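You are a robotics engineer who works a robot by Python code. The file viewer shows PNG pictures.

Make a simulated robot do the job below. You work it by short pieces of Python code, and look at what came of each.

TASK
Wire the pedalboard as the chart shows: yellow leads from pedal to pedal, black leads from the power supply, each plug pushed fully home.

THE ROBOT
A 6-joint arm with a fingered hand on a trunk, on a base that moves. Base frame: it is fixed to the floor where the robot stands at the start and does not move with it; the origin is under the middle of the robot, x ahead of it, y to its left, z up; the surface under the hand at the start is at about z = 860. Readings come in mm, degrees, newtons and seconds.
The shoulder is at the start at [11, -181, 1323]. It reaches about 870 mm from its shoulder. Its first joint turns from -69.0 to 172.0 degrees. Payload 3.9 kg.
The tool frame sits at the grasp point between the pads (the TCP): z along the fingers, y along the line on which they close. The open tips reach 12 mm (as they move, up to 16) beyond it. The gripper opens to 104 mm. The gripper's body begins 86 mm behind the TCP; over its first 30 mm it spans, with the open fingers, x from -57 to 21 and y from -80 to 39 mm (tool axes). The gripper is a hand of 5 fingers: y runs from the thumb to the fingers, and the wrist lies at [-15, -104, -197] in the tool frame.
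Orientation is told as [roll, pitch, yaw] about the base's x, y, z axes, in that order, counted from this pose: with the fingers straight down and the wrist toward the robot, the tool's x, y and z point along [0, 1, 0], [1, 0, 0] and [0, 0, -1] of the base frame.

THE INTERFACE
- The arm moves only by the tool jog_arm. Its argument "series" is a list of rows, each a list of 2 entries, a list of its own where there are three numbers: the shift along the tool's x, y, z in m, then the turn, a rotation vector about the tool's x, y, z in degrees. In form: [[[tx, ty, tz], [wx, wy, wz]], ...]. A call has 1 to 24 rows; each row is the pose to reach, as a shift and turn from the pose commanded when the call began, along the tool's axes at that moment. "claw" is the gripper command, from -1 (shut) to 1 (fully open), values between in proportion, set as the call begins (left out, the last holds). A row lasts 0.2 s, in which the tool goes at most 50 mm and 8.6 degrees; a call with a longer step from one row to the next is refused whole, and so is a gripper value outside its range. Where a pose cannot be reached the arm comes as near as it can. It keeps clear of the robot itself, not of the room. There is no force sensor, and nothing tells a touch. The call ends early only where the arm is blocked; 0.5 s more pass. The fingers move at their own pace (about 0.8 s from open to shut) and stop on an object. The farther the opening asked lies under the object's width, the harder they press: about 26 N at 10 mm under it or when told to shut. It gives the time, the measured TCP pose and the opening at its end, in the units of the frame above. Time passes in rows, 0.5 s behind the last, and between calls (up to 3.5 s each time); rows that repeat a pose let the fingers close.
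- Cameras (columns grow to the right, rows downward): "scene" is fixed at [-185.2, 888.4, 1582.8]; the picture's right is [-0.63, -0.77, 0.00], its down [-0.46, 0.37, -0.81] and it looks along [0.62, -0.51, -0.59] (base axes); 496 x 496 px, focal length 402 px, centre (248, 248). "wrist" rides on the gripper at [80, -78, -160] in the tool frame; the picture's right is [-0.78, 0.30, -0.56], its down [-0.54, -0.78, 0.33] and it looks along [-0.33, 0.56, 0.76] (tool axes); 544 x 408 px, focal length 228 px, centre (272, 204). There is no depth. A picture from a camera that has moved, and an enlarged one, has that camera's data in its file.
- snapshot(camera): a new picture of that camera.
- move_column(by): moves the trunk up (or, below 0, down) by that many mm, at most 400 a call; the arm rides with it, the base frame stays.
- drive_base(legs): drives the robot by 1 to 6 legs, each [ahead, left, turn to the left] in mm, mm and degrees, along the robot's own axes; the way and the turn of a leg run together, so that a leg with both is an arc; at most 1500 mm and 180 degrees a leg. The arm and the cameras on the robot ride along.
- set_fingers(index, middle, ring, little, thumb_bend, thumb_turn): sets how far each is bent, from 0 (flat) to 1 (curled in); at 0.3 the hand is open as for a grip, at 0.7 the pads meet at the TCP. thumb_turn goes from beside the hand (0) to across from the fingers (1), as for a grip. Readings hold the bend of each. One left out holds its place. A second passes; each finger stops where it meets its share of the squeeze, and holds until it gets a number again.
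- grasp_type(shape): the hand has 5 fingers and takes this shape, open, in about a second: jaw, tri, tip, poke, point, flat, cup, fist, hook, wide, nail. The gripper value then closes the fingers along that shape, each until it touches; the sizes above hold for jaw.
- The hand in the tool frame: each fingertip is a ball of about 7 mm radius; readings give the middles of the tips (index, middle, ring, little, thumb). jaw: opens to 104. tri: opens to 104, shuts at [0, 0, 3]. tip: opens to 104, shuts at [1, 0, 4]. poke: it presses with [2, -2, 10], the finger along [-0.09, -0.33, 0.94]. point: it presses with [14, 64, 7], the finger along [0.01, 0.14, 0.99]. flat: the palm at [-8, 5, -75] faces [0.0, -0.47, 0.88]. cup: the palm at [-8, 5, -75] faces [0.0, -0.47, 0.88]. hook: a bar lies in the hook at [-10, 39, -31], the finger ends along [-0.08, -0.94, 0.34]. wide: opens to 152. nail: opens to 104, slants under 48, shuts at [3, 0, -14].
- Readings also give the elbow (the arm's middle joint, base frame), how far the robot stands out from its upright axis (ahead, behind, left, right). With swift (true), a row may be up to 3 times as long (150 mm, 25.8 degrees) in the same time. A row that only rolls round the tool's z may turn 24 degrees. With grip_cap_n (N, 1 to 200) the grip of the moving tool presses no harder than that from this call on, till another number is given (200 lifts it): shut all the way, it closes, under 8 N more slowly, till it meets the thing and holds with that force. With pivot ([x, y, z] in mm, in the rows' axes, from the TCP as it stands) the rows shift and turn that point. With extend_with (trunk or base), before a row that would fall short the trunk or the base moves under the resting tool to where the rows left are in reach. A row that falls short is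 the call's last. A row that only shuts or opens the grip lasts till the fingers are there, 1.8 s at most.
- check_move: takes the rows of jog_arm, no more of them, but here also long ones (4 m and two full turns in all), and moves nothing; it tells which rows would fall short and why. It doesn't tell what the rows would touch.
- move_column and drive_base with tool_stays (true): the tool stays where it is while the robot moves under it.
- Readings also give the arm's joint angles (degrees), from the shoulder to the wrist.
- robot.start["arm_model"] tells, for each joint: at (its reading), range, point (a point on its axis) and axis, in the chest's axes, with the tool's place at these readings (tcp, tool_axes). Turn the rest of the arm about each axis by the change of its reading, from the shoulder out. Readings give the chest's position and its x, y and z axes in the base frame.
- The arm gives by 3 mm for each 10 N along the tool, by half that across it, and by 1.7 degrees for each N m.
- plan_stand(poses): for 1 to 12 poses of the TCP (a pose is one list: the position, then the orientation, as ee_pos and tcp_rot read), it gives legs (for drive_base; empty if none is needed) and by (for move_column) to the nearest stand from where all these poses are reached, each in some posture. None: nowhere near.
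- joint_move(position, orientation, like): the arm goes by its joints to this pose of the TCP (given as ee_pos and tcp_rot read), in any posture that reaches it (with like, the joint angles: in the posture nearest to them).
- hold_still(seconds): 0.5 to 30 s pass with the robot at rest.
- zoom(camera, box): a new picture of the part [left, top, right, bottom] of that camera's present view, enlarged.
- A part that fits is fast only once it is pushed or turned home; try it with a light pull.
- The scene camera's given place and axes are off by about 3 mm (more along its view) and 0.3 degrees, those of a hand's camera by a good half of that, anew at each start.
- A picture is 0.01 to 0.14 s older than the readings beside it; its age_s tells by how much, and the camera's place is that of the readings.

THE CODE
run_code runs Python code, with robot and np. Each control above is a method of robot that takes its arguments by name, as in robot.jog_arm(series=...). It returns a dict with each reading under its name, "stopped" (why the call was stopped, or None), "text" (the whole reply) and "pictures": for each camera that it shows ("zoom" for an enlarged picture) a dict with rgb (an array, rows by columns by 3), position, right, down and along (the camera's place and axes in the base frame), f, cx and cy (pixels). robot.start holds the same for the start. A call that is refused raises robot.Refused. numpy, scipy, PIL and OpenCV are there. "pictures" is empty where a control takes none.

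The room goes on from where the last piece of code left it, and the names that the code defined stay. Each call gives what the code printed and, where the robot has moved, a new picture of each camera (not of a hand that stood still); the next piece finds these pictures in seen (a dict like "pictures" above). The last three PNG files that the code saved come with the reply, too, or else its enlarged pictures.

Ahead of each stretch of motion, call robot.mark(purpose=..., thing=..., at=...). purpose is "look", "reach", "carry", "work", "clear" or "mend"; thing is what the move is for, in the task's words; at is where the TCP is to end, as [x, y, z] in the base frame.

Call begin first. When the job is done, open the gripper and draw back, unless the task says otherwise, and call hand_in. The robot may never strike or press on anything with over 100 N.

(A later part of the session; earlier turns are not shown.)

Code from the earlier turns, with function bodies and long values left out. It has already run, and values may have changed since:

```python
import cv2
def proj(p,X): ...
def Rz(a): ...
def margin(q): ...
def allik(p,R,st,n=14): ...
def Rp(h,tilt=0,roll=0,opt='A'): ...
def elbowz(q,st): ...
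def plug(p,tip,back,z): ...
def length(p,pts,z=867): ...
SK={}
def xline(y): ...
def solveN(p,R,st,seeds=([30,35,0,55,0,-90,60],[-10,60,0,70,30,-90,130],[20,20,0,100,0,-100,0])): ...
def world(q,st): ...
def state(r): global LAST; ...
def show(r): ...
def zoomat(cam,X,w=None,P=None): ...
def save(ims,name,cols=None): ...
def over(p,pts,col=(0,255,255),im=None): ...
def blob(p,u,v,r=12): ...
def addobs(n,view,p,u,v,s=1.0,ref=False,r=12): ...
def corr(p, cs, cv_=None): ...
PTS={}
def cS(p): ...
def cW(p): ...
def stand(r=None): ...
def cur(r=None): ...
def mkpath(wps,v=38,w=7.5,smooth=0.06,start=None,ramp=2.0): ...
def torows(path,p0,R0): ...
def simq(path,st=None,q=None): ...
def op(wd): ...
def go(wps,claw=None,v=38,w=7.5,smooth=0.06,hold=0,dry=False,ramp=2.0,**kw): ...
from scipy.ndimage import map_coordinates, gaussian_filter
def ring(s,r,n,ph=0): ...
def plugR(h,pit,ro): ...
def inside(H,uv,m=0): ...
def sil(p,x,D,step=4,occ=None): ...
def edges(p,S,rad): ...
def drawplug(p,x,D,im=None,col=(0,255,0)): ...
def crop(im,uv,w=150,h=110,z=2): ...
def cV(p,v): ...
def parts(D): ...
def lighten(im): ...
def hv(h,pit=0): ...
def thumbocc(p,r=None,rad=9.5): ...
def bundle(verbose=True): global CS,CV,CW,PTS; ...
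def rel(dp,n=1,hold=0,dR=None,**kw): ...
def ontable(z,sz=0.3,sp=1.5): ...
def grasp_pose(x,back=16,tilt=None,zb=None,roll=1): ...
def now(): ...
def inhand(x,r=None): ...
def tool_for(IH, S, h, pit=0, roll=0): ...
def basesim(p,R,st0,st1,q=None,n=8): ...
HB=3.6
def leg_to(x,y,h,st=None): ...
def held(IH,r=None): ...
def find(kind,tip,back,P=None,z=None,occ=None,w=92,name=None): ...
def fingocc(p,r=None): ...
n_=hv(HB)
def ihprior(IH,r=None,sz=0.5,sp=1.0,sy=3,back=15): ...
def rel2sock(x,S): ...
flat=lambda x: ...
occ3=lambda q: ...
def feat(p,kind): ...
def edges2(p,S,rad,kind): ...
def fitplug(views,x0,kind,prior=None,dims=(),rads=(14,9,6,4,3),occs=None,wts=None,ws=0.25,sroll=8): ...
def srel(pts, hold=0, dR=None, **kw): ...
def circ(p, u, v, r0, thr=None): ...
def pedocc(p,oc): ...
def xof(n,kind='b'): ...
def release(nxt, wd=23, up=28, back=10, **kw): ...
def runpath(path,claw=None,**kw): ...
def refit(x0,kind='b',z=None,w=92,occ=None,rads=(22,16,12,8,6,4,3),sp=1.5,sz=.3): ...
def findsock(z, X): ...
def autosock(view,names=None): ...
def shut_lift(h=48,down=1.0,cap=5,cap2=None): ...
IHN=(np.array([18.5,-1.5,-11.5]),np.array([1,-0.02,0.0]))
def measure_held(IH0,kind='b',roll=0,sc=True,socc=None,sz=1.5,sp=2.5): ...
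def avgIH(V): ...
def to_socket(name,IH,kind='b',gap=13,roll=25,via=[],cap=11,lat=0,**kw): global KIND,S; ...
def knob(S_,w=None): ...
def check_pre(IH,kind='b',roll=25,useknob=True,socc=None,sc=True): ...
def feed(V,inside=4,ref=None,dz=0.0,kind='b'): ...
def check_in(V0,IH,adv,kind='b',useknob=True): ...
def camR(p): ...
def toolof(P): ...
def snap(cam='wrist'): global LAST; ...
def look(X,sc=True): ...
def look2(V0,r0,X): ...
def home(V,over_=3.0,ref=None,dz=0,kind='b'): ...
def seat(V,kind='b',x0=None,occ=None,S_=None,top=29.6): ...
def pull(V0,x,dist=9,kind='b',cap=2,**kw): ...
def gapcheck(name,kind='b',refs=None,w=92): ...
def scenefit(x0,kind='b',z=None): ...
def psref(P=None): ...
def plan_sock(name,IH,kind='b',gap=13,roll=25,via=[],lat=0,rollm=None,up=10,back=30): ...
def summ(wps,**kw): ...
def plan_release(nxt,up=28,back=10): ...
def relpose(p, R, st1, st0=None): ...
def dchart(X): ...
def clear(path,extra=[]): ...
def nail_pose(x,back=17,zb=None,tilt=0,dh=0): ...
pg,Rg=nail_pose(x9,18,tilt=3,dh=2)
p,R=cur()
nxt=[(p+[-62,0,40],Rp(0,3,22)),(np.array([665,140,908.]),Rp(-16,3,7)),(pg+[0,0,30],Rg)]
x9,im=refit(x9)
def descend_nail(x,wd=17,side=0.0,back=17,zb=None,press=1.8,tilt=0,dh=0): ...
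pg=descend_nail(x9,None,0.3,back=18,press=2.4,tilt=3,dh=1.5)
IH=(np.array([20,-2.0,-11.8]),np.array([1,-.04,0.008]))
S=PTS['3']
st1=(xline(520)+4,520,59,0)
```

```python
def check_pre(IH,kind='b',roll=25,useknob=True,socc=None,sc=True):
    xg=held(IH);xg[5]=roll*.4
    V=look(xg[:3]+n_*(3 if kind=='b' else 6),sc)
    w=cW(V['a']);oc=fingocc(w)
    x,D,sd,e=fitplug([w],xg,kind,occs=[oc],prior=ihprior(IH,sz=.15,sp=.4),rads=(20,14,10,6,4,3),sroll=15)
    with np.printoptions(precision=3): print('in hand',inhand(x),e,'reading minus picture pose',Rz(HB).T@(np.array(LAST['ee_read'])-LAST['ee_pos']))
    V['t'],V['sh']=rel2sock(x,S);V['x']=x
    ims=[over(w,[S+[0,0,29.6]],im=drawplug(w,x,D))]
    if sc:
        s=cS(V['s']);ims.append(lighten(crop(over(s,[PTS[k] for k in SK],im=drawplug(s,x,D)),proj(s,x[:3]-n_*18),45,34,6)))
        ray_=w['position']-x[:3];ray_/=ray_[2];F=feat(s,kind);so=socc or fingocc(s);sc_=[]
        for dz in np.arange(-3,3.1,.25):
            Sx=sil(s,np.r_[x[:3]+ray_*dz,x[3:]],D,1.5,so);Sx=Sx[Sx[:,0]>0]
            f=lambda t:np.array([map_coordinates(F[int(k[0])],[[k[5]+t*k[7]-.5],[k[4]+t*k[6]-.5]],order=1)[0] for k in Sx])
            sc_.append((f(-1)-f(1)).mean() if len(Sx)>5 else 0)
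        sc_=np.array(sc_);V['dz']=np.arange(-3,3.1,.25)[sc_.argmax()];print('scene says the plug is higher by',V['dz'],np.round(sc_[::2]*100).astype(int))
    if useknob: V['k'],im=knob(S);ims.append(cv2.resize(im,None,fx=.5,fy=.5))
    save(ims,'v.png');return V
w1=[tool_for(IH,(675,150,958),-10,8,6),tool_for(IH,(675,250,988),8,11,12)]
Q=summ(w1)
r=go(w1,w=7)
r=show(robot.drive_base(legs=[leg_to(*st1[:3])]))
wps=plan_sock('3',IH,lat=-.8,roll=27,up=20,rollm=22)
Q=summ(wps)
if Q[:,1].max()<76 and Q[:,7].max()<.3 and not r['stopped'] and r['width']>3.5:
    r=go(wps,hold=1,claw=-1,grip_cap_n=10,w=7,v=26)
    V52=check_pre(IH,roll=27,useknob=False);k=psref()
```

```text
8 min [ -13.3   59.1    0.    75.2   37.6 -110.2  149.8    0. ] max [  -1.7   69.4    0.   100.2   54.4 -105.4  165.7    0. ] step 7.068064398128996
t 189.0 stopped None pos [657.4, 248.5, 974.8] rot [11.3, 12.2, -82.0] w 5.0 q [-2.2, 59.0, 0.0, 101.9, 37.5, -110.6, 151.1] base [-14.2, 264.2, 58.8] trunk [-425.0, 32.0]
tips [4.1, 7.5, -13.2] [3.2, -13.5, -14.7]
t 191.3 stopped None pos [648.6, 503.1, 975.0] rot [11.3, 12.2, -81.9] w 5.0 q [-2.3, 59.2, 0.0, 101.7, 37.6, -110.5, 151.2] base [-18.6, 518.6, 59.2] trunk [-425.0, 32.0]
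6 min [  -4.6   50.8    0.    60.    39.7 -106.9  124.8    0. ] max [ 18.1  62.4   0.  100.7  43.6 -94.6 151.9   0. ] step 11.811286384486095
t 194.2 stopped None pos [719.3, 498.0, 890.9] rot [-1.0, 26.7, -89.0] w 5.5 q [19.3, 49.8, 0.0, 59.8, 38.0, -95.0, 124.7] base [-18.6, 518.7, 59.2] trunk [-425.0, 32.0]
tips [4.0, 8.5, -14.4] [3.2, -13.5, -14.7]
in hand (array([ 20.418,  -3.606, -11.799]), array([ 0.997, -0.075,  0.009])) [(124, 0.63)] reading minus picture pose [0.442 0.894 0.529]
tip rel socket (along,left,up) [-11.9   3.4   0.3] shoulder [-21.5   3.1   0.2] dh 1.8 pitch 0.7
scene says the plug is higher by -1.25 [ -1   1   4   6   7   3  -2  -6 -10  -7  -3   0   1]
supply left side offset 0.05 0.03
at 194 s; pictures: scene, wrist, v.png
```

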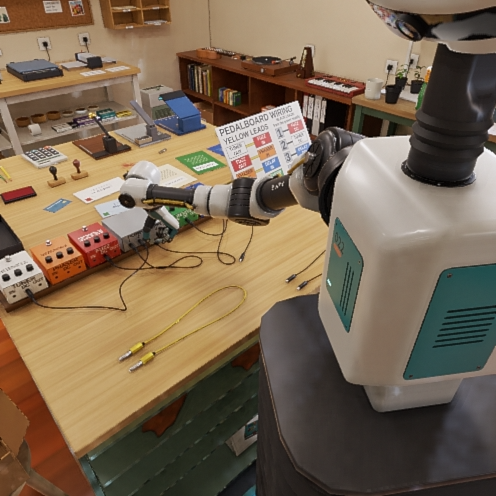

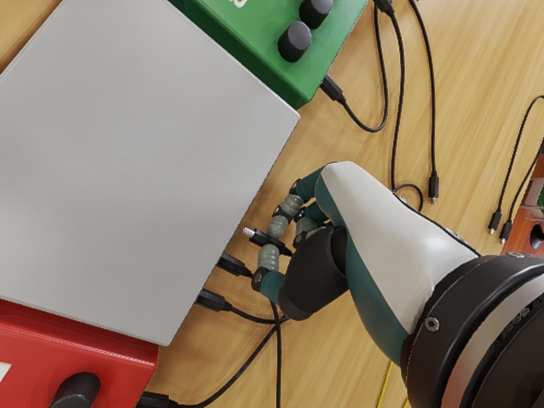

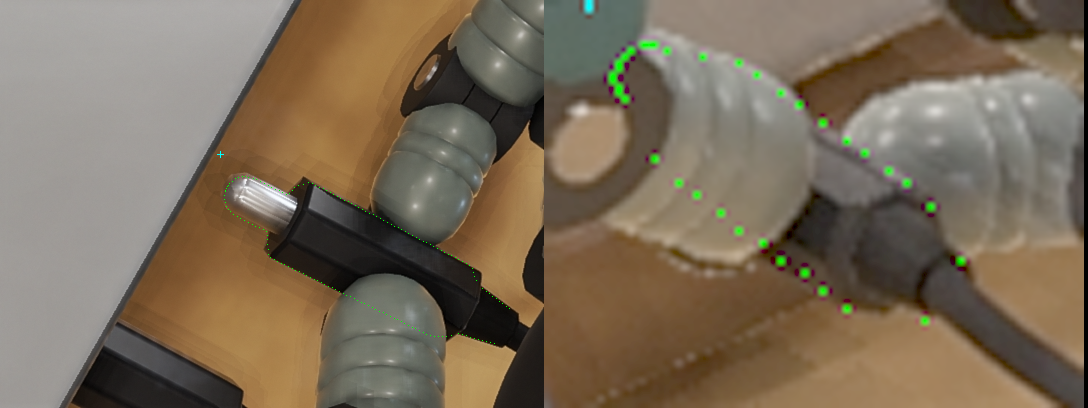

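```python
robot.mark(purpose='work',thing='black plug into supply socket 3',at=[741,495,891])
r=feed(V52,4,ref=[1.0,-.6],dz=.0)
V53=check_in(V52,IH,0,useknob=False);k=psref()
```

```text
asked [16.9 -3.1  0.1] moved [14.3 -4.6 -0.9] turn [ 0.   0.9 -1.7] w 5.6 [4.0, 8.5, -14.4] [3.2, -13.5, -14.7] None
shift in hand [-2.723  0.418  0.   ] dir [-0.002 -0.019  0.   ] [(51, 0.45)]
tip rel socket (along,left,up) [-0.  -0.6 -0.8] shoulder [-9.6 -0.8 -0.9] dh 1.2 pitch 0.4
supply left side offset -0.05 0.03
at 196 s; pictures: scene, wrist, v.png
```

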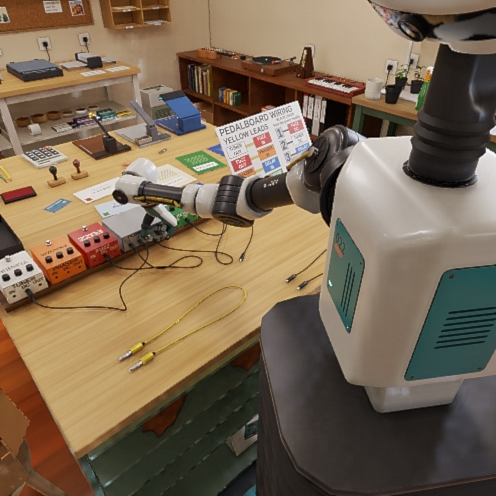

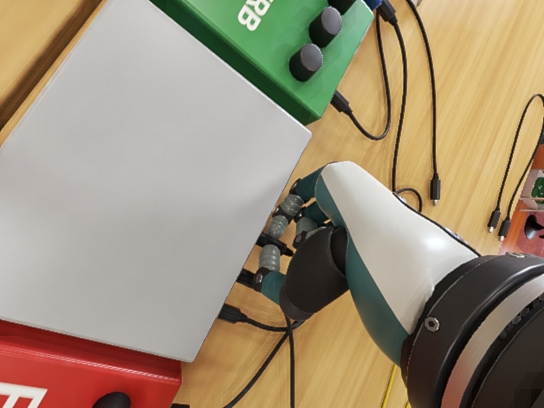

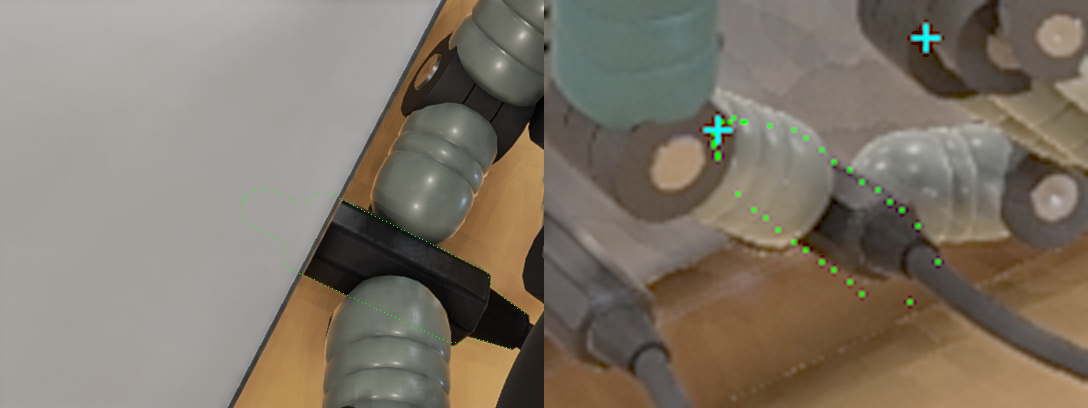

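```python
r=srel([(2.2,.2,0),(4.4,.3,0),(6.6,.3,0),(8.8,.3,0),(10.5,.3,0)],hold=1)
V54=look2(V52,None,S);x,im1=seat(V54,x0=np.r_[S+[0,-.6,0],HB,0,10])
save([im1,lighten(crop(V54['s']['rgb'],proj(V54['s'],S-n_*15),68,51,4))],'v.png',3)
```

```text
asked [10.5  0.3  0. ] moved [13.1  0.8 -0.2] turn [-0. -0.  0.] w 5.0 [4.9, 6.9, -14.0] [4.0, -12.8, -15.3] None
shoulder [-4.8 -0.3  0. ] dh -1.6 edge at 0.45 shoulder-edge -5.28 [(33, 0.07)] in hand [  9.9  -3.  -11.8]
at 197 s; pictures: scene, wrist, v.png
```

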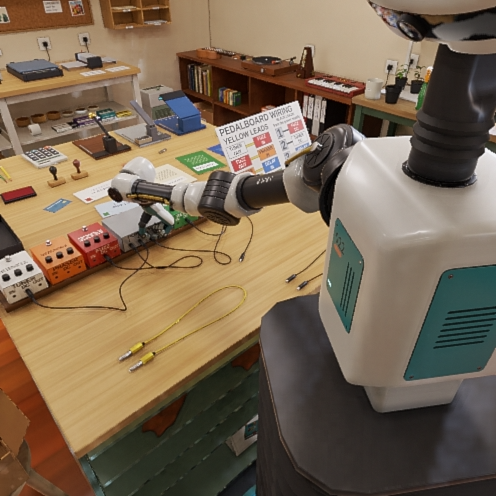

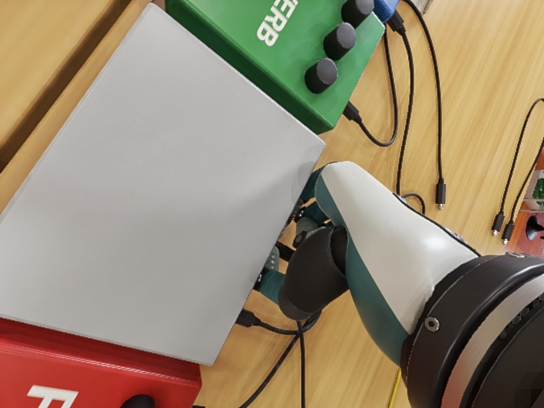

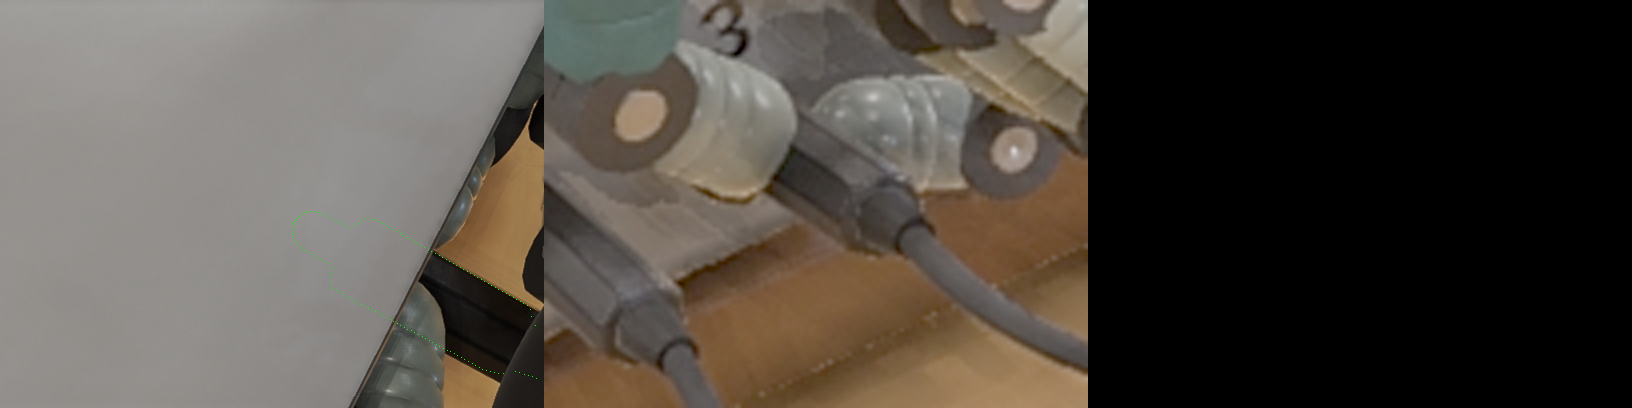

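```python
V54['b']=zoomat('wrist',S-n_*25,92)
vs=[cW(V54['b']),cS(V54['s'])]
u0=proj(vs[1],S-n_*15)[0]-68+(800-544)/4
x,D,sd,e=fitplug(vs,np.r_[S-n_*6+[0,-.6,0],HB,0,10],'b',occs=[pedocc(vs[0],fingocc(vs[0])),lambda q:q[0]<u0],wts=[1,2],rads=(16,12,8,6,4,3));print(x,sd,e);rel2sock(x,S);print(inhand(x))
xn,D,sd,e=fitplug(vs[1:],np.r_[PTS['2']+n_*.5,HB,3,10],'b',prior=lambda x:list((x[:3]-PTS['2']-n_*.5)/.1),occs=[lambda q:q[0]<u0-60]);print(xn)
save([lighten(drawplug(vs[0],x,D)),lighten(crop(over(vs[1],[PTS[k] for k in SK],im=drawplug(vs[1],xn,D,drawplug(vs[1],x,D))),proj(vs[1],S-n_*20)-[15,-10],68,51,4))],'v.png',2)
```

```text
[756.4 493.1 902.9   1.9  -4.8   9.8] [1.4 0.3 1.1 0.6 2.6 6.5] [(33, 0.06), (21, 0.25)]
tip rel socket (along,left,up) [ 4.7 -0.5 -0. ] shoulder [-4.9 -0.3  0.8] dh -1.7 pitch -4.8
(array([  9.8,  -3.4, -12.5]), array([ 1. , -0. ,  0.1]))
[759.8 523.7 902.1   1.9   3.3   8.5]
at 197 s; pictures: v.png
```

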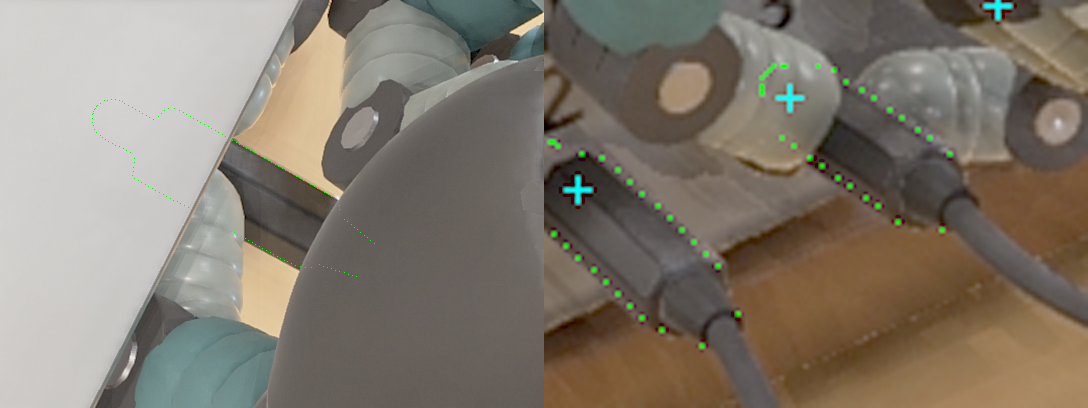

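```python
robot.mark(purpose='mend',thing='black plug into supply socket 3',at=[748,495,890])
r=srel([(-.5,0,-.8),(-.5,0,-1.5),(1.5,0,-1.5),(3.2,0,-1.5),(4.5,0,-1.5)],hold=1,claw=-1,grip_cap_n=18)
V55=look2(V52,None,S);V55['b']=zoomat('wrist',S-n_*25,92)
vs=[cW(V55['b']),cS(V55['s'])]
save([lighten(V55['b']['rgb']),lighten(crop(over(vs[1],[PTS[k] for k in SK],im=drawplug(vs[1],np.r_[S+n_*.5,HB,0,10],D)),proj(vs[1],S-n_*20)-[15,-10],68,51,4))],'v.png',2)
```

```text
asked [ 4.5  0.  -1.5] moved [ 2.9  0.1 -1.9] turn [-0.  -0.1 -0.1] w 3.8 [2.8, 7.2, -13.7] [3.1, -11.6, -15.4] None
at 199 s; pictures: scene, wrist, v.png
```

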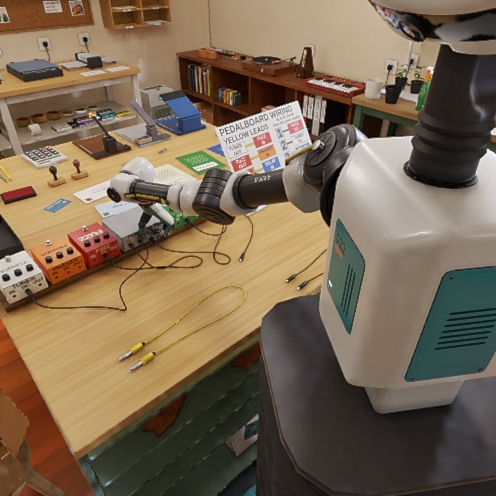

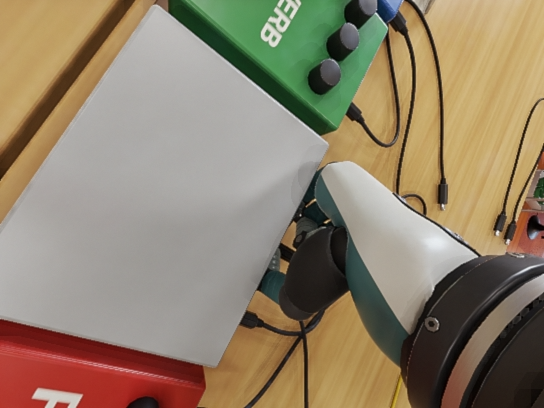

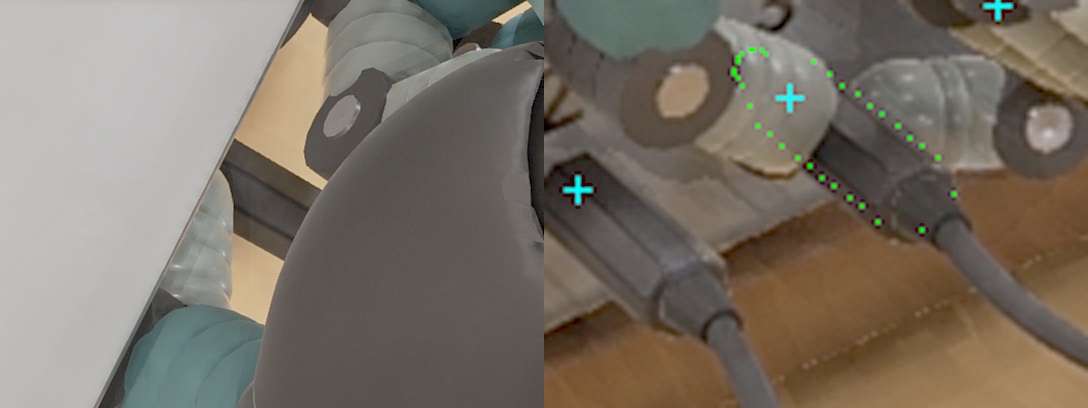

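```python
r=srel([(-1.5,0,.3),(-3.5,0,.5),(-6,0,.6),(-8.5,0,.6),(-11,0,.6),(-13,0,.6)],claw=-1,grip_cap_n=1.2)
V56=look2(V52,None,S);x,im1=seat(V56,x0=np.r_[S-n_*2+[0,-.6,0],HB,0,10])
s=cS(V56['s'])
save([im1,lighten(crop(over(s,[PTS[k] for k in SK],im=drawplug(s,np.r_[S+n_*.5,HB,0,10],D)),proj(s,S-n_*20)-[15,-10],68,51,4))],'v.png',2)
```

```text
asked [-13.    0.    0.6] moved [-9.7 -0.6 -0.1] turn [-0.1 -0.   0.1] w 5.7 [3.7, 8.9, -12.7] [3.3, -13.0, -13.8] None
shoulder [-4.6  0.9  0. ] dh -3.6 edge at -1.0 shoulder-edge -3.58 [(31, 0.14)] in hand [ 18.3  -3.5 -12.8]
at 200 s; pictures: scene, wrist, v.png
```

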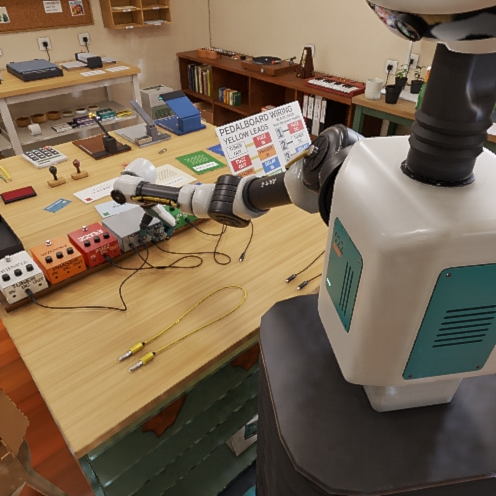

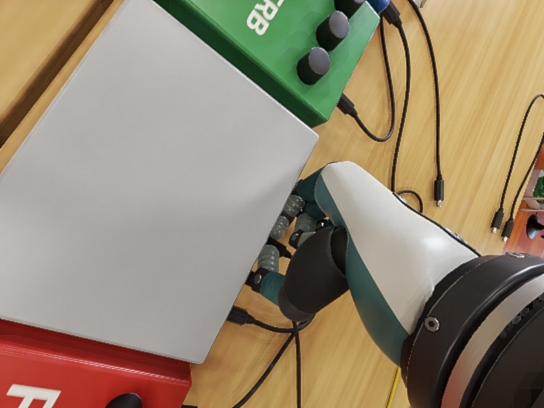

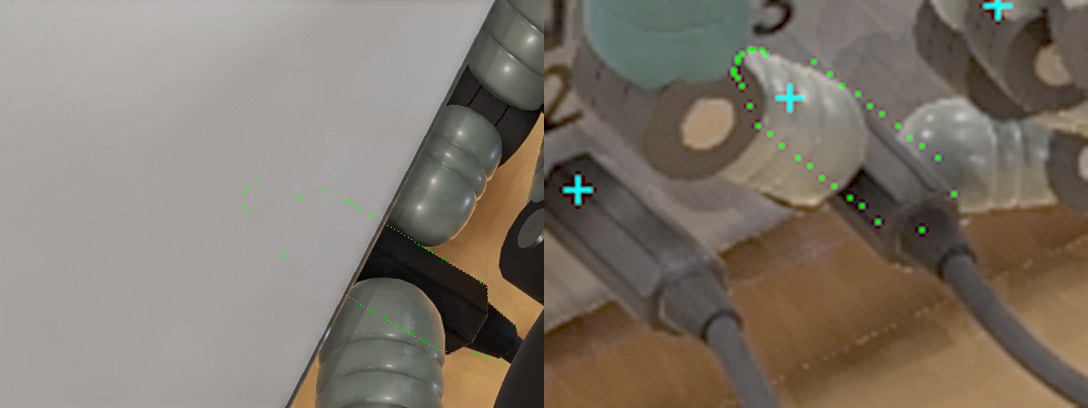

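```python
robot.mark(purpose='work',thing='black plug into supply socket 3',at=[743,495,891])
r=srel([(0,-.6,.6),(.5,-1.1,1.1),(2.5,-1.1,1.1),(4.5,-1.1,1.1),(6.5,-1.1,1.1),(8.3,-1.1,1.1)],hold=1,claw=-1,grip_cap_n=16)
V57=look2(V52,None,S);x,im1=seat(V57,x0=np.r_[S+[0,-.6,0],HB,0,10])
s=cS(V57['s'])
save([im1,lighten(crop(over(s,[PTS[k] for k in SK],im=drawplug(s,np.r_[S+n_*.5,HB,0,10],D)),proj(s,S-n_*20)-[15,-10],68,51,4))],'v.png',2)
```

```text
asked [ 8.3 -1.1  1.1] moved [ 5.  -3.2  0.1] turn [ 0.   0.1 -0. ] w 3.8 [5.2, 7.0, -13.1] [0.4, -11.9, -15.2] None
shoulder [-2.3 -2.3  0. ] dh 4.1 edge at 1.0 shoulder-edge -3.33 [(44, 0.3)] in hand [ 15.1  -4.  -13.2]
at 202 s; pictures: scene, wrist, v.png
```

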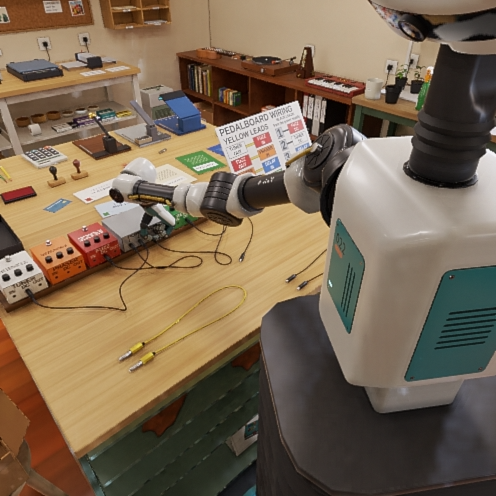

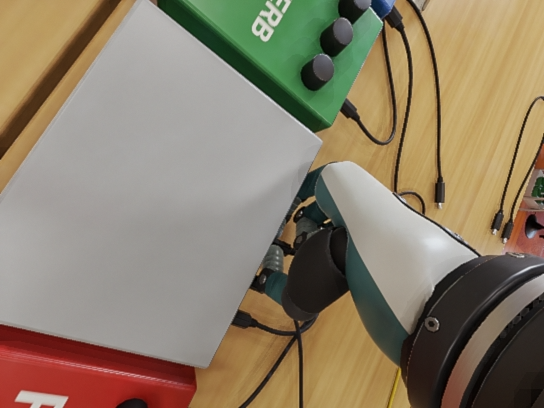

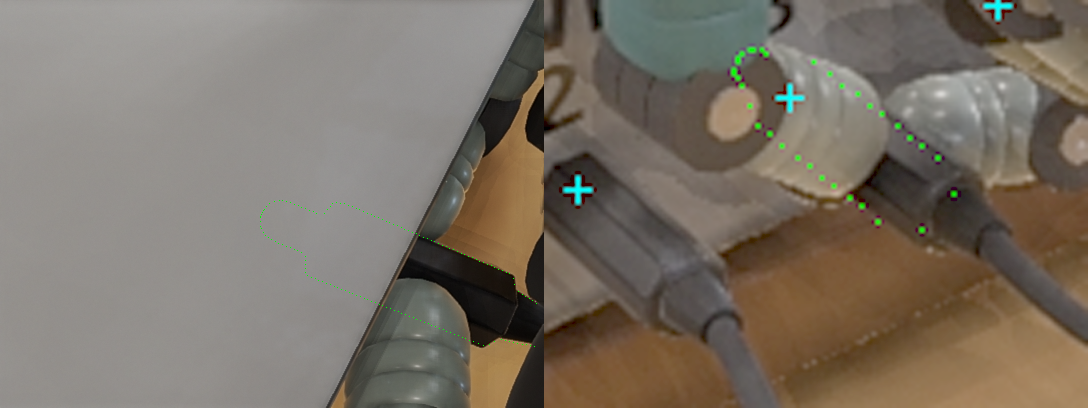

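```python
r=srel([(0,1.2,.3),(0,2.3,.6),(.6,2.6,.7),(1.2,2.6,.7)],hold=1)
V58=look2(V52,None,S);x,im1=seat(V58,x0=np.r_[S-n_+[0,-.6,0],HB,0,10])
s=cS(V58['s'])
save([im1,lighten(crop(over(s,[PTS[k] for k in SK],im=drawplug(s,np.r_[S+n_*.5,HB,0,10],D)),proj(s,S-n_*20)-[15,-10],68,51,4))],'v.png',2)
```

```text
asked [1.2 2.6 0.7] moved [ 3.6  1.8 -0.1] turn [-0.1  0.  -0.1] w 3.8 [5.2, 7.0, -13.1] [2.1, -11.9, -15.2] None
shoulder [-0.3  0.1  0. ] dh 0.7 edge at 1.0 shoulder-edge -1.26 [(35, 0.08)] in hand [ 14.5  -3.  -12.4]
at 203 s; pictures: scene, wrist, v.png
```

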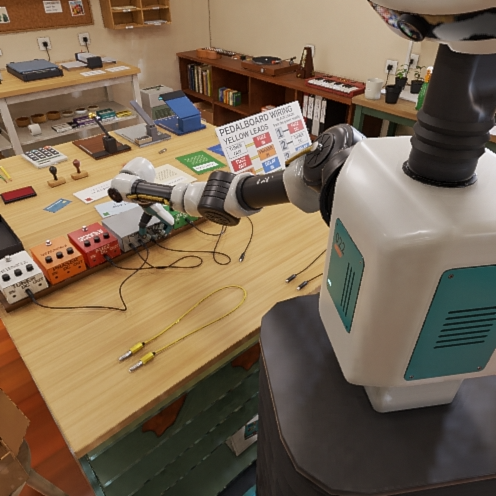

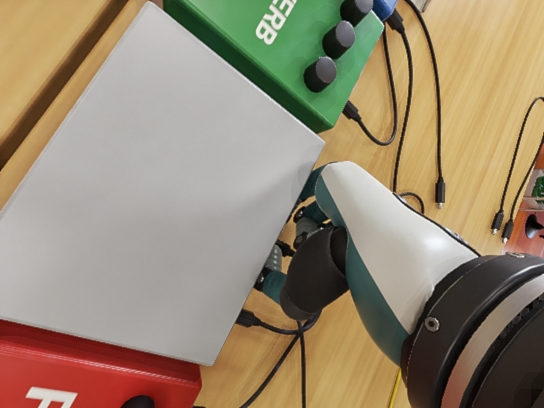

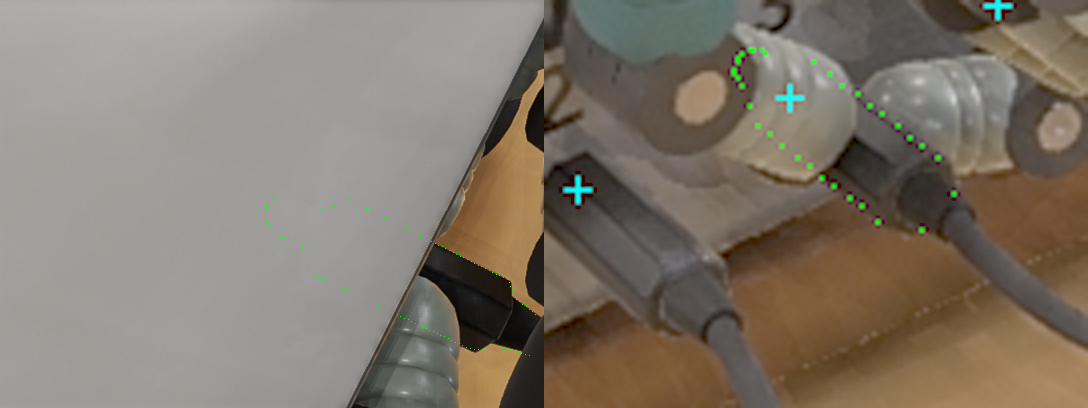

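```python
r=srel([(1.2,.4,.1),(2.4,.8,.2),(3.2,1.0,.2)],hold=1)
V59=look2(V52,None,S);x,im1=seat(V59,x0=np.r_[S+[0,-.6,0],HB,0,10])
s=cS(V59['s'])
save([im1,lighten(crop(over(s,[PTS[k] for k in SK],im=drawplug(s,np.r_[S+n_*.5,HB,0,10],D)),proj(s,S-n_*20)-[15,-10],68,51,4))],'v.png',2)
```

```text
asked [3.2 1.  0.2] moved [1.3 0.7 0.8] turn [-0.1 -0.1 -0.2] w 3.4 [5.2, 7.0, -13.1] [2.1, -11.9, -15.2] None
shoulder [ 1.1 -0.5  0. ] dh -0.6 edge at 1.35 shoulder-edge -0.28 [(31, 0.15)] in hand [ 14.5  -2.7 -12.6]
at 204 s; pictures: scene, wrist, v.png
```

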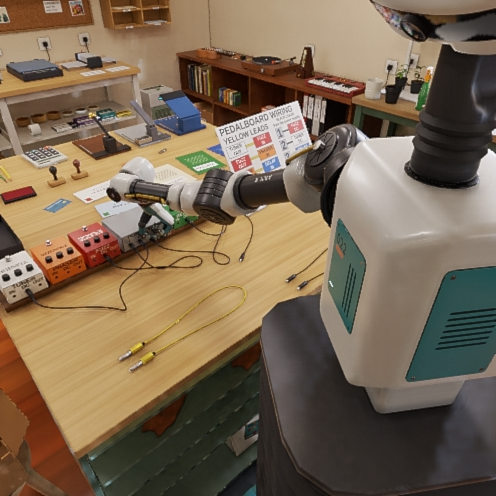

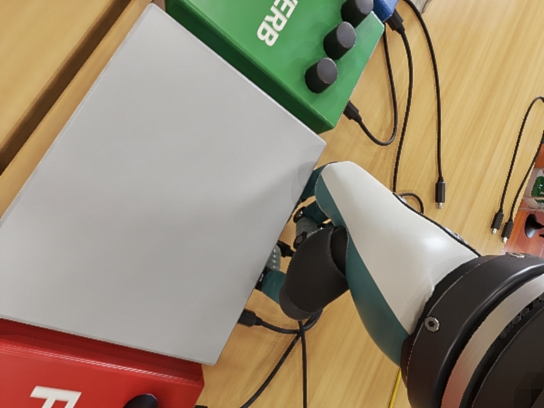

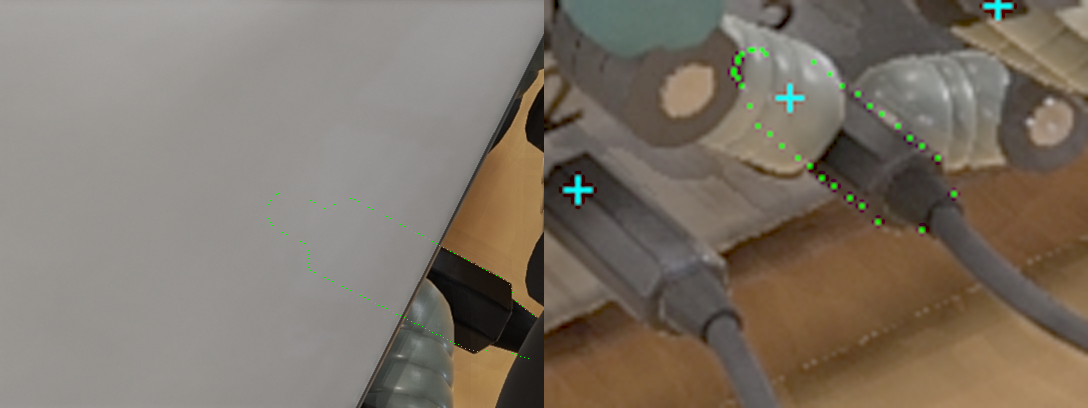

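```python
r=srel([(1,.3,0),(1.8,.5,0)],hold=1)
V60=look2(V52,None,S);x,im1=seat(V60,x0=x)
def pull(V0,x,dist=9,kind='b',cap=2,lat=0,**kw):
    r=srel([(-dist*s,lat*min(1,s*2),0) for s in (.18,.36,.54,.7,.86,1)],claw=-1,grip_cap_n=cap)
    V=look2(V0,None,S);x,im=seat(V,kind,x0=x,**kw);return V,x,im
V61,x,im2=pull(V52,x,11,lat=-2)
s=cS(V61['s'])
save([im1,im2,lighten(crop(over(s,[PTS[k] for k in SK],im=drawplug(s,np.r_[S+n_*.5,HB,0,10],D)),proj(s,S-n_*20)-[15,-10],68,51,4))],'v.png',3)
```

```text
asked [1.8 0.5 0. ] moved [0.5 0.8 0.8] turn [ 0.1  0.2 -0.1] w 3.4 [5.2, 7.0, -13.1] [1.8, -10.7, -15.2] None
shoulder [0.8 0.3 0. ] dh -0.7 edge at 1.0 shoulder-edge -0.23 [(27, 0.14)] in hand [ 13.8  -2.5 -12.4]
asked [-11  -2   0] moved [-3.7 -1.8  0.8] turn [ 0.2 -0.2  0.4] w 5.4 [4.2, 8.7, -13.5] [3.1, -13.3, -14.9] None
shoulder [ 0.7 -0.8  0. ] dh -2.9 edge at 0.5 shoulder-edge 0.2 [(40, 0.18)] in hand [ 17.7  -2.3 -11.3]
at 207 s; pictures: scene, wrist, v.png
```

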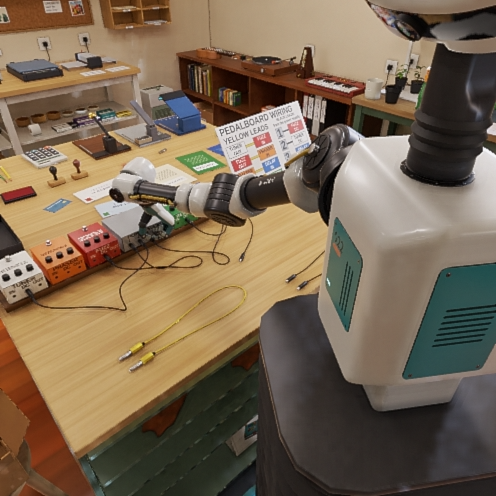

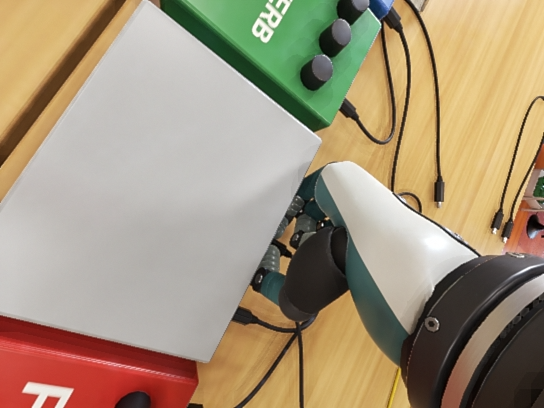

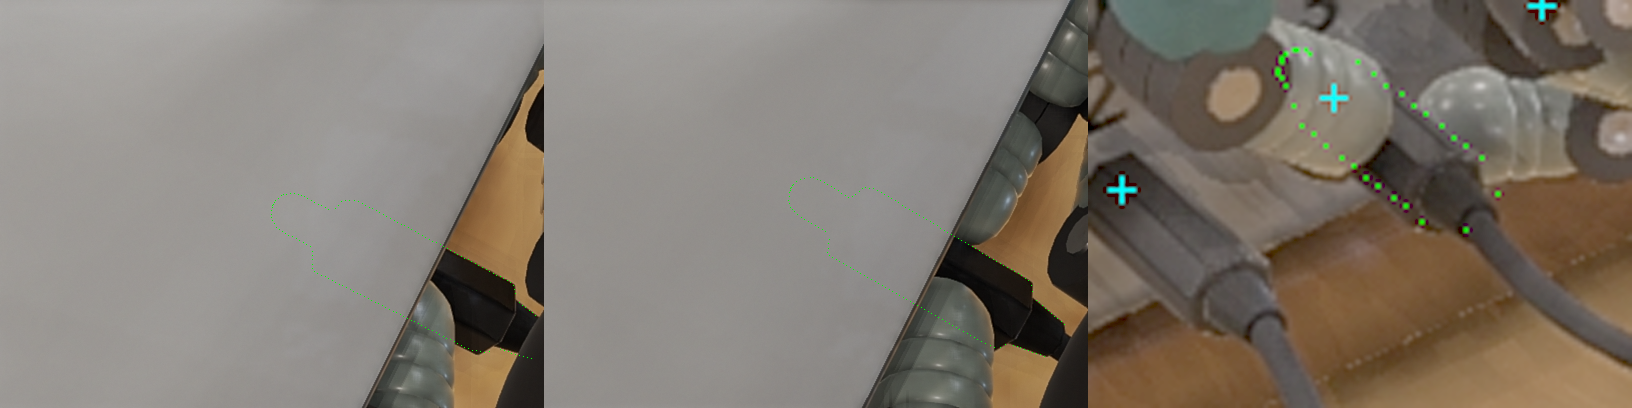

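```python
x6=xof('b6');x5=xof('b5');print(x6,x5)
x8,im=find('b',(443,208),(439,175),occ=lambda q:False)
pg,Rg=nail_pose(x6,18)
for YB in (150,200,240,280):
    st1=(xline(YB)+4,YB,59,0);ph,Rh=relpose(pg+[0,0,50],Rg,st1);pl,_=relpose(pg-[0,0,3],Rg,st1)
    p,R=cur();nxt=[(p+[-48,30,50],Rp(22,0,10)),(np.array([560,590,935.]),Rp(70,0,0)),(ph,Rh),(pl,Rh)]
    rows=torows(plan_release(nxt),p,R);print(YB,solveN(pg,Rg,st1),robot.check_move(series=rows)['text'].split('\n')[0][:200])
save([im],'v.png')
```

```text
[342.3 276.9 867.7  96.6   0.    0. ] [381.6 281.6 867.7  96.9   0.    0. ]
b [537.6 323.8 867.6 124.4   0.6  -1.6] len 47.8 err [(183, 0.19)]
150 [-25.4 -19.6   0.  121.6 -43.5 -67.8  46.4] would fall short: row 4, 5 (row 4: the arm would meet the robot's body; short by 91.0 mm and 10.0 degrees; another posture of the arm reaches the last pose; with extend_with the robot looks for a plac
200 [-33.3 -12.8   0.  127.  -37.9 -67.4  49.6] would fall short: row 4, 5 (row 4: the arm would meet the robot's body; short by 65.0 mm and 7.0 degrees; no clear posture reaches the last pose from here; it does with the base 71.0 mm ahead and 71.0
240 [-40.6  -5.6   0.  130.2 -33.8 -66.3  55.3] would fall short: row 4, 5 (row 4: the arm would meet the robot's body; short by 35.0 mm and 4.0 degrees; no clear posture reaches the last pose from here; it does with the base 71.0 mm ahead and 71.0
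280 [-48.8   3.4   0.  132.2 -30.7 -64.   64.4] every row is in reach
at 207 s; pictures: scene, wrist, v.png
```

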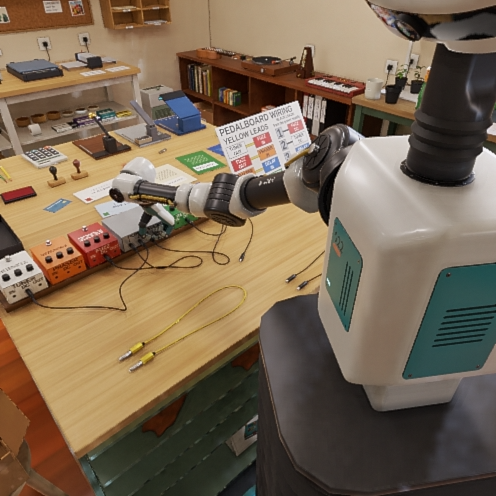

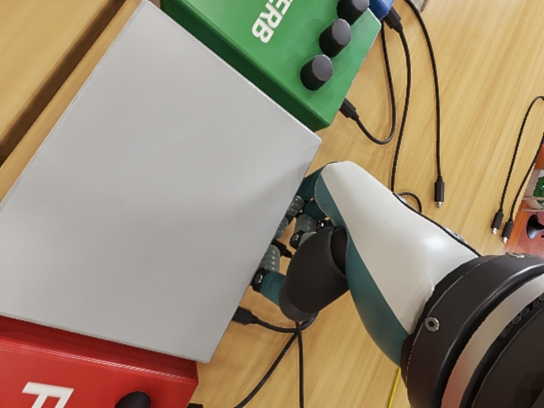

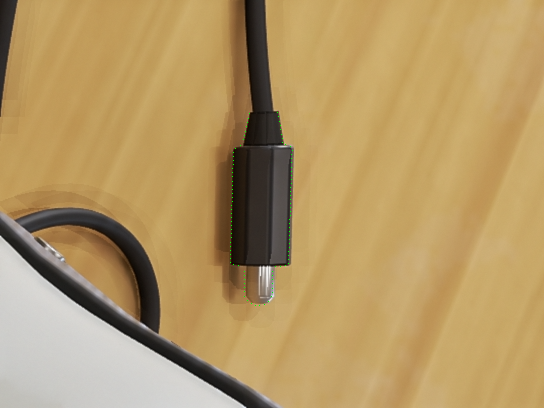

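```python
st1=(xline(240)-80,240,59,0);ph,Rh=relpose(pg+[0,0,55],Rg,st1);pl,_=relpose(pg-[0,0,3],Rg,st1)
p,R=cur();nxt=[(p+[-45,28,50],Rp(22,0,9)),(np.array([560,570,935.]),Rp(68,0,0)),(ph,Rh)]
rows=torows(plan_release(nxt+[(pl,Rh)]),p,R);print(solveN(pg,Rg,st1),robot.check_move(series=rows)['text'].split('\n')[0][:200])
Q=summ(plan_release(nxt))
robot.mark(purpose='clear',thing='black plug in supply socket 3',at=ph.tolist())
r=release(nxt,wd=22)
robot.mark(purpose='reach',thing='black lead plug',at=pg.tolist())
r=show(robot.drive_base(legs=[leg_to(*st1[:3])]))
snap();snap('scene');x6,im=refit(x6);x5,im2=refit(x5)
save([im,im2],'v.png')
```

```text
[-35.8  19.9   0.  126.  -18.2 -73.4  69.6] every row is in reach
18 min [ -37.2   27.6    0.    44.3  -13.3 -108.1   72.4    0. ] max [ 31.2  49.8   0.  136.1  33.  -83.5 119.5   0. ] step 9.176267524960956
t 211.5 stopped None pos [415.9, 536.5, 909.6] rot [0.1, 0.0, 6.5] w 22.4 q [-36.1, 25.0, 0.0, 135.6, -14.8, -83.2, 70.3] base [-18.6, 518.7, 59.2] trunk [-425.0, 32.0]
t 214.2 stopped None pos [338.0, 251.5, 910.4] rot [0.2, 0.0, 6.2] w 22.4 q [-36.4, 25.1, 0.0, 135.8, -14.8, -83.2, 70.5] base [-93.5, 242.8, 58.5] trunk [-425.0, 32.0]
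plug [343.6 278.  867.7  95.9  -0.7   0. ] moved [ 1.3  1.2  0.  -0.7] [(118, 0.15)]
plug [383.7 282.4 867.7  95.5  -0.4  -2.2] moved [ 2.   0.8  0.  -1.4] [(157, 0.37)]
at 214 s; pictures: scene, wrist, v.png
```

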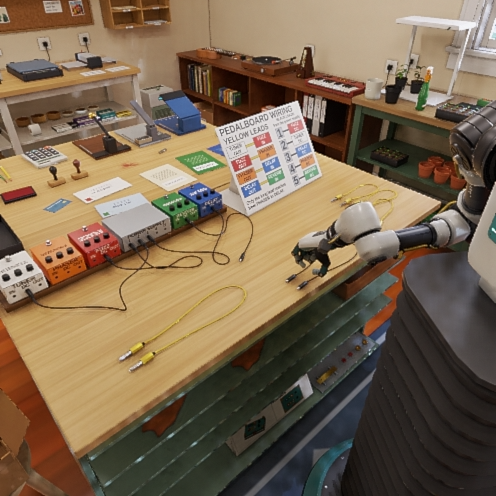

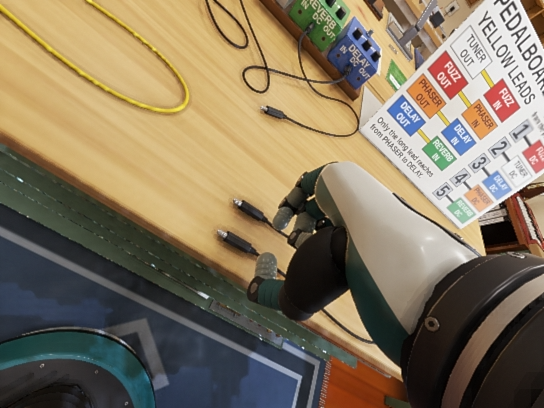

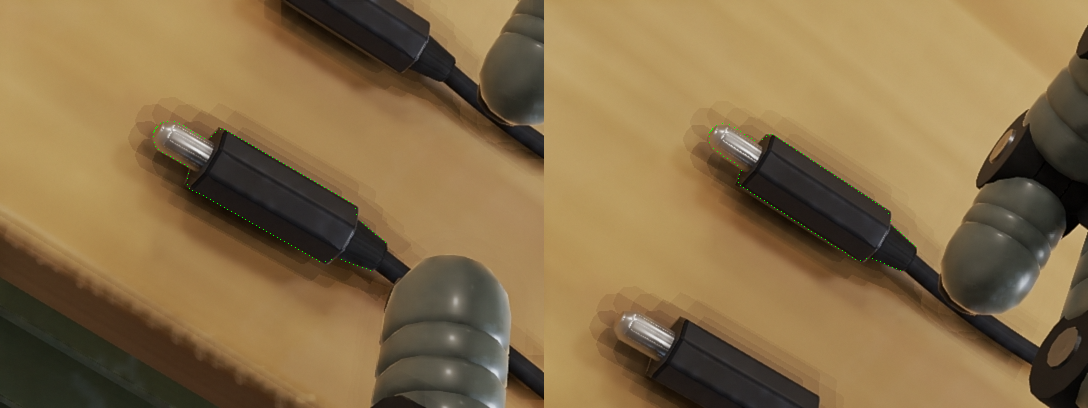

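```python
pg=descend_nail(x6,17,1.2,back=18.5,press=2.6)
shut_lift(down=.5,cap2=9)
robot.mark(purpose='carry',thing='black lead plug',at=[745,465,892])
V62=measure_held((np.array([20,-1.5,-12]),IHN[1]))
```

```text
{'cam': 490, 'wrist': 449, 'mcp': 350, 'pip': 329, 'thumbIP': 408, 'thumb': 408, 'little': 326, 'back': 377, 'tips': 367}
t 216.1 stopped None pos [344.3, 258.6, 852.5] rot [0.2, 0.0, 6.2] w 16.9 q [-33.9, 18.6, 0.0, 124.2, -18.8, -72.9, 68.5] base [-93.5, 242.9, 58.5] trunk [-425.0, 32.0]
tips [3.5, 15.7, -13.5] [3.0, -17.1, -14.4]
err [ 1.4  0.2 -3.1]
t 217.1 stopped None pos [344.9, 259.3, 852.6] rot [0.2, -0.1, 6.2] w 9.2 q [-33.9, 18.6, 0.0, 124.1, -18.9, -72.7, 68.6] base [-93.5, 242.9, 58.5] trunk [-425.0, 32.0]
tips [4.4, 10.3, -12.8] [2.8, -13.2, -16.5]
t 219.6 stopped None pos [346.2, 260.8, 898.6] rot [0.1, 0.0, 6.2] w 6.1 q [-34.2, 23.7, 0.0, 132.5, -15.0, -81.6, 69.2] base [-93.5, 242.9, 58.5] trunk [-425.0, 32.0]
[3.3, 9.5, -12.5] [3.2, -12.2, -15.7]
wrist only (array([ 18.443,  -1.045, -12.041]), array([ 0.999, -0.052,  0.001])) [(116, 0.94)]
both (array([ 18.869,  -1.569, -13.022]), array([ 0.999, -0.036,  0.024])) [(119, 0.96), (51, 2.75)]
at 220 s; pictures: scene, wrist, v.png
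```

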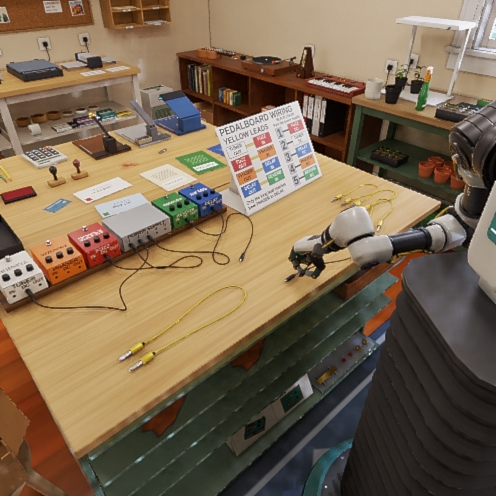

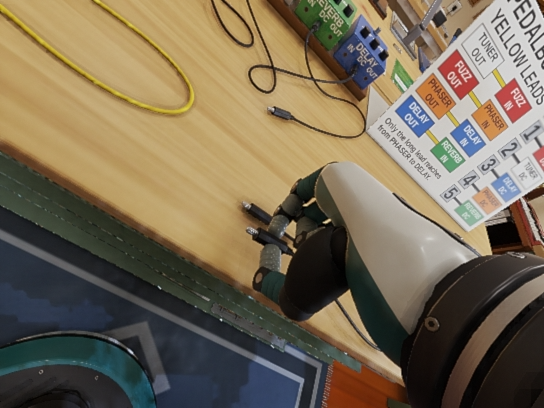

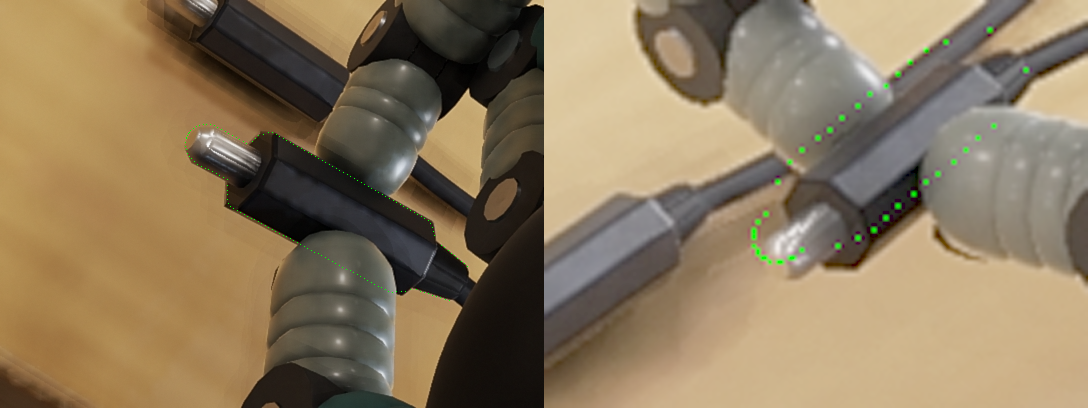

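```python
IH=(np.array([18.8,-1.3,-12]),np.array([1,-.03,0.005]))
S=PTS['4'];st1=(xline(490)+4,490,59,0)
w1=[tool_for(IH,(440,290,965),82,2,0),tool_for(IH,(575,250,975),42,6,5)]
Q=summ(w1)
assert Q[:,7].max()<.3 and Q[:,1].max()<76
r=go(w1,w=7)
r=show(robot.drive_base(legs=[leg_to(*st1[:3])]))
wps=plan_sock('4',IH,lat=-.8,roll=27,up=20,rollm=21)
Q=summ(wps)
if Q[:,1].max()<76 and Q[:,7].max()<.3 and not r['stopped'] and r['width']>3.5:
    r=go(wps,hold=1,claw=-1,grip_cap_n=13,w=7,v=28)
    V63=check_pre(IH,roll=27,useknob=False);k=psref()
```

```text
11 min [ -35.2   28.1    0.   106.   -12.4 -102.1   73.6    0. ] max [ -8.1  62.6   0.  133.5  26.5 -83.1 120.    0. ] step 10.018488897026216
t 222.3 stopped None pos [559.0, 239.2, 959.8] rot [5.9, 5.1, -49.2] w 5.9 q [-6.2, 55.1, 0.0, 105.7, 23.6, -103.8, 118.3] base [-93.5, 242.9, 58.5] trunk [-425.0, 32.0]
tips [3.5, 8.8, -14.4] [4.1, -13.6, -15.3]
t 225.0 stopped None pos [630.3, 494.9, 959.8] rot [5.9, 4.9, -48.7] w 5.8 q [-6.1, 54.8, 0.0, 105.7, 23.3, -103.9, 118.0] base [-24.9, 488.1, 59.0] trunk [-425.0, 32.0]
9 min [  -4.7   49.1    0.    54.6   24.1 -103.9  117.8    0. ] max [ 22.8  54.5   0.  103.7  37.2 -93.8 125.2   0. ] step 9.347582960406136
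t 228.0 stopped None pos [721.8, 463.3, 892.7] rot [-0.7, 27.1, -88.4] w 5.8 q [21.0, 50.0, 0.0, 57.0, 37.5, -94.0, 122.4] base [-24.9, 488.0, 59.0] trunk [-425.0, 32.0]
tips [3.5, 8.8, -14.4] [2.9, -12.5, -15.0]
in hand (array([ 19.207,  -0.945, -12.008]), array([ 1.   , -0.028,  0.005])) [(133, 0.64)] reading minus picture pose [-0.544  1.06   0.513]
tip rel socket (along,left,up) [-11.9  -4.1   1. ] shoulder [-21.5  -4.1   1. ] dh -0.1 pitch -0.2
scene says the plug is higher by -0.25 [2 1 1 3 4 6 6 3 1 2 2 2 2]
supply left side offset -0.88 0.04
at 228 s; pictures: scene, wrist, v.png
```

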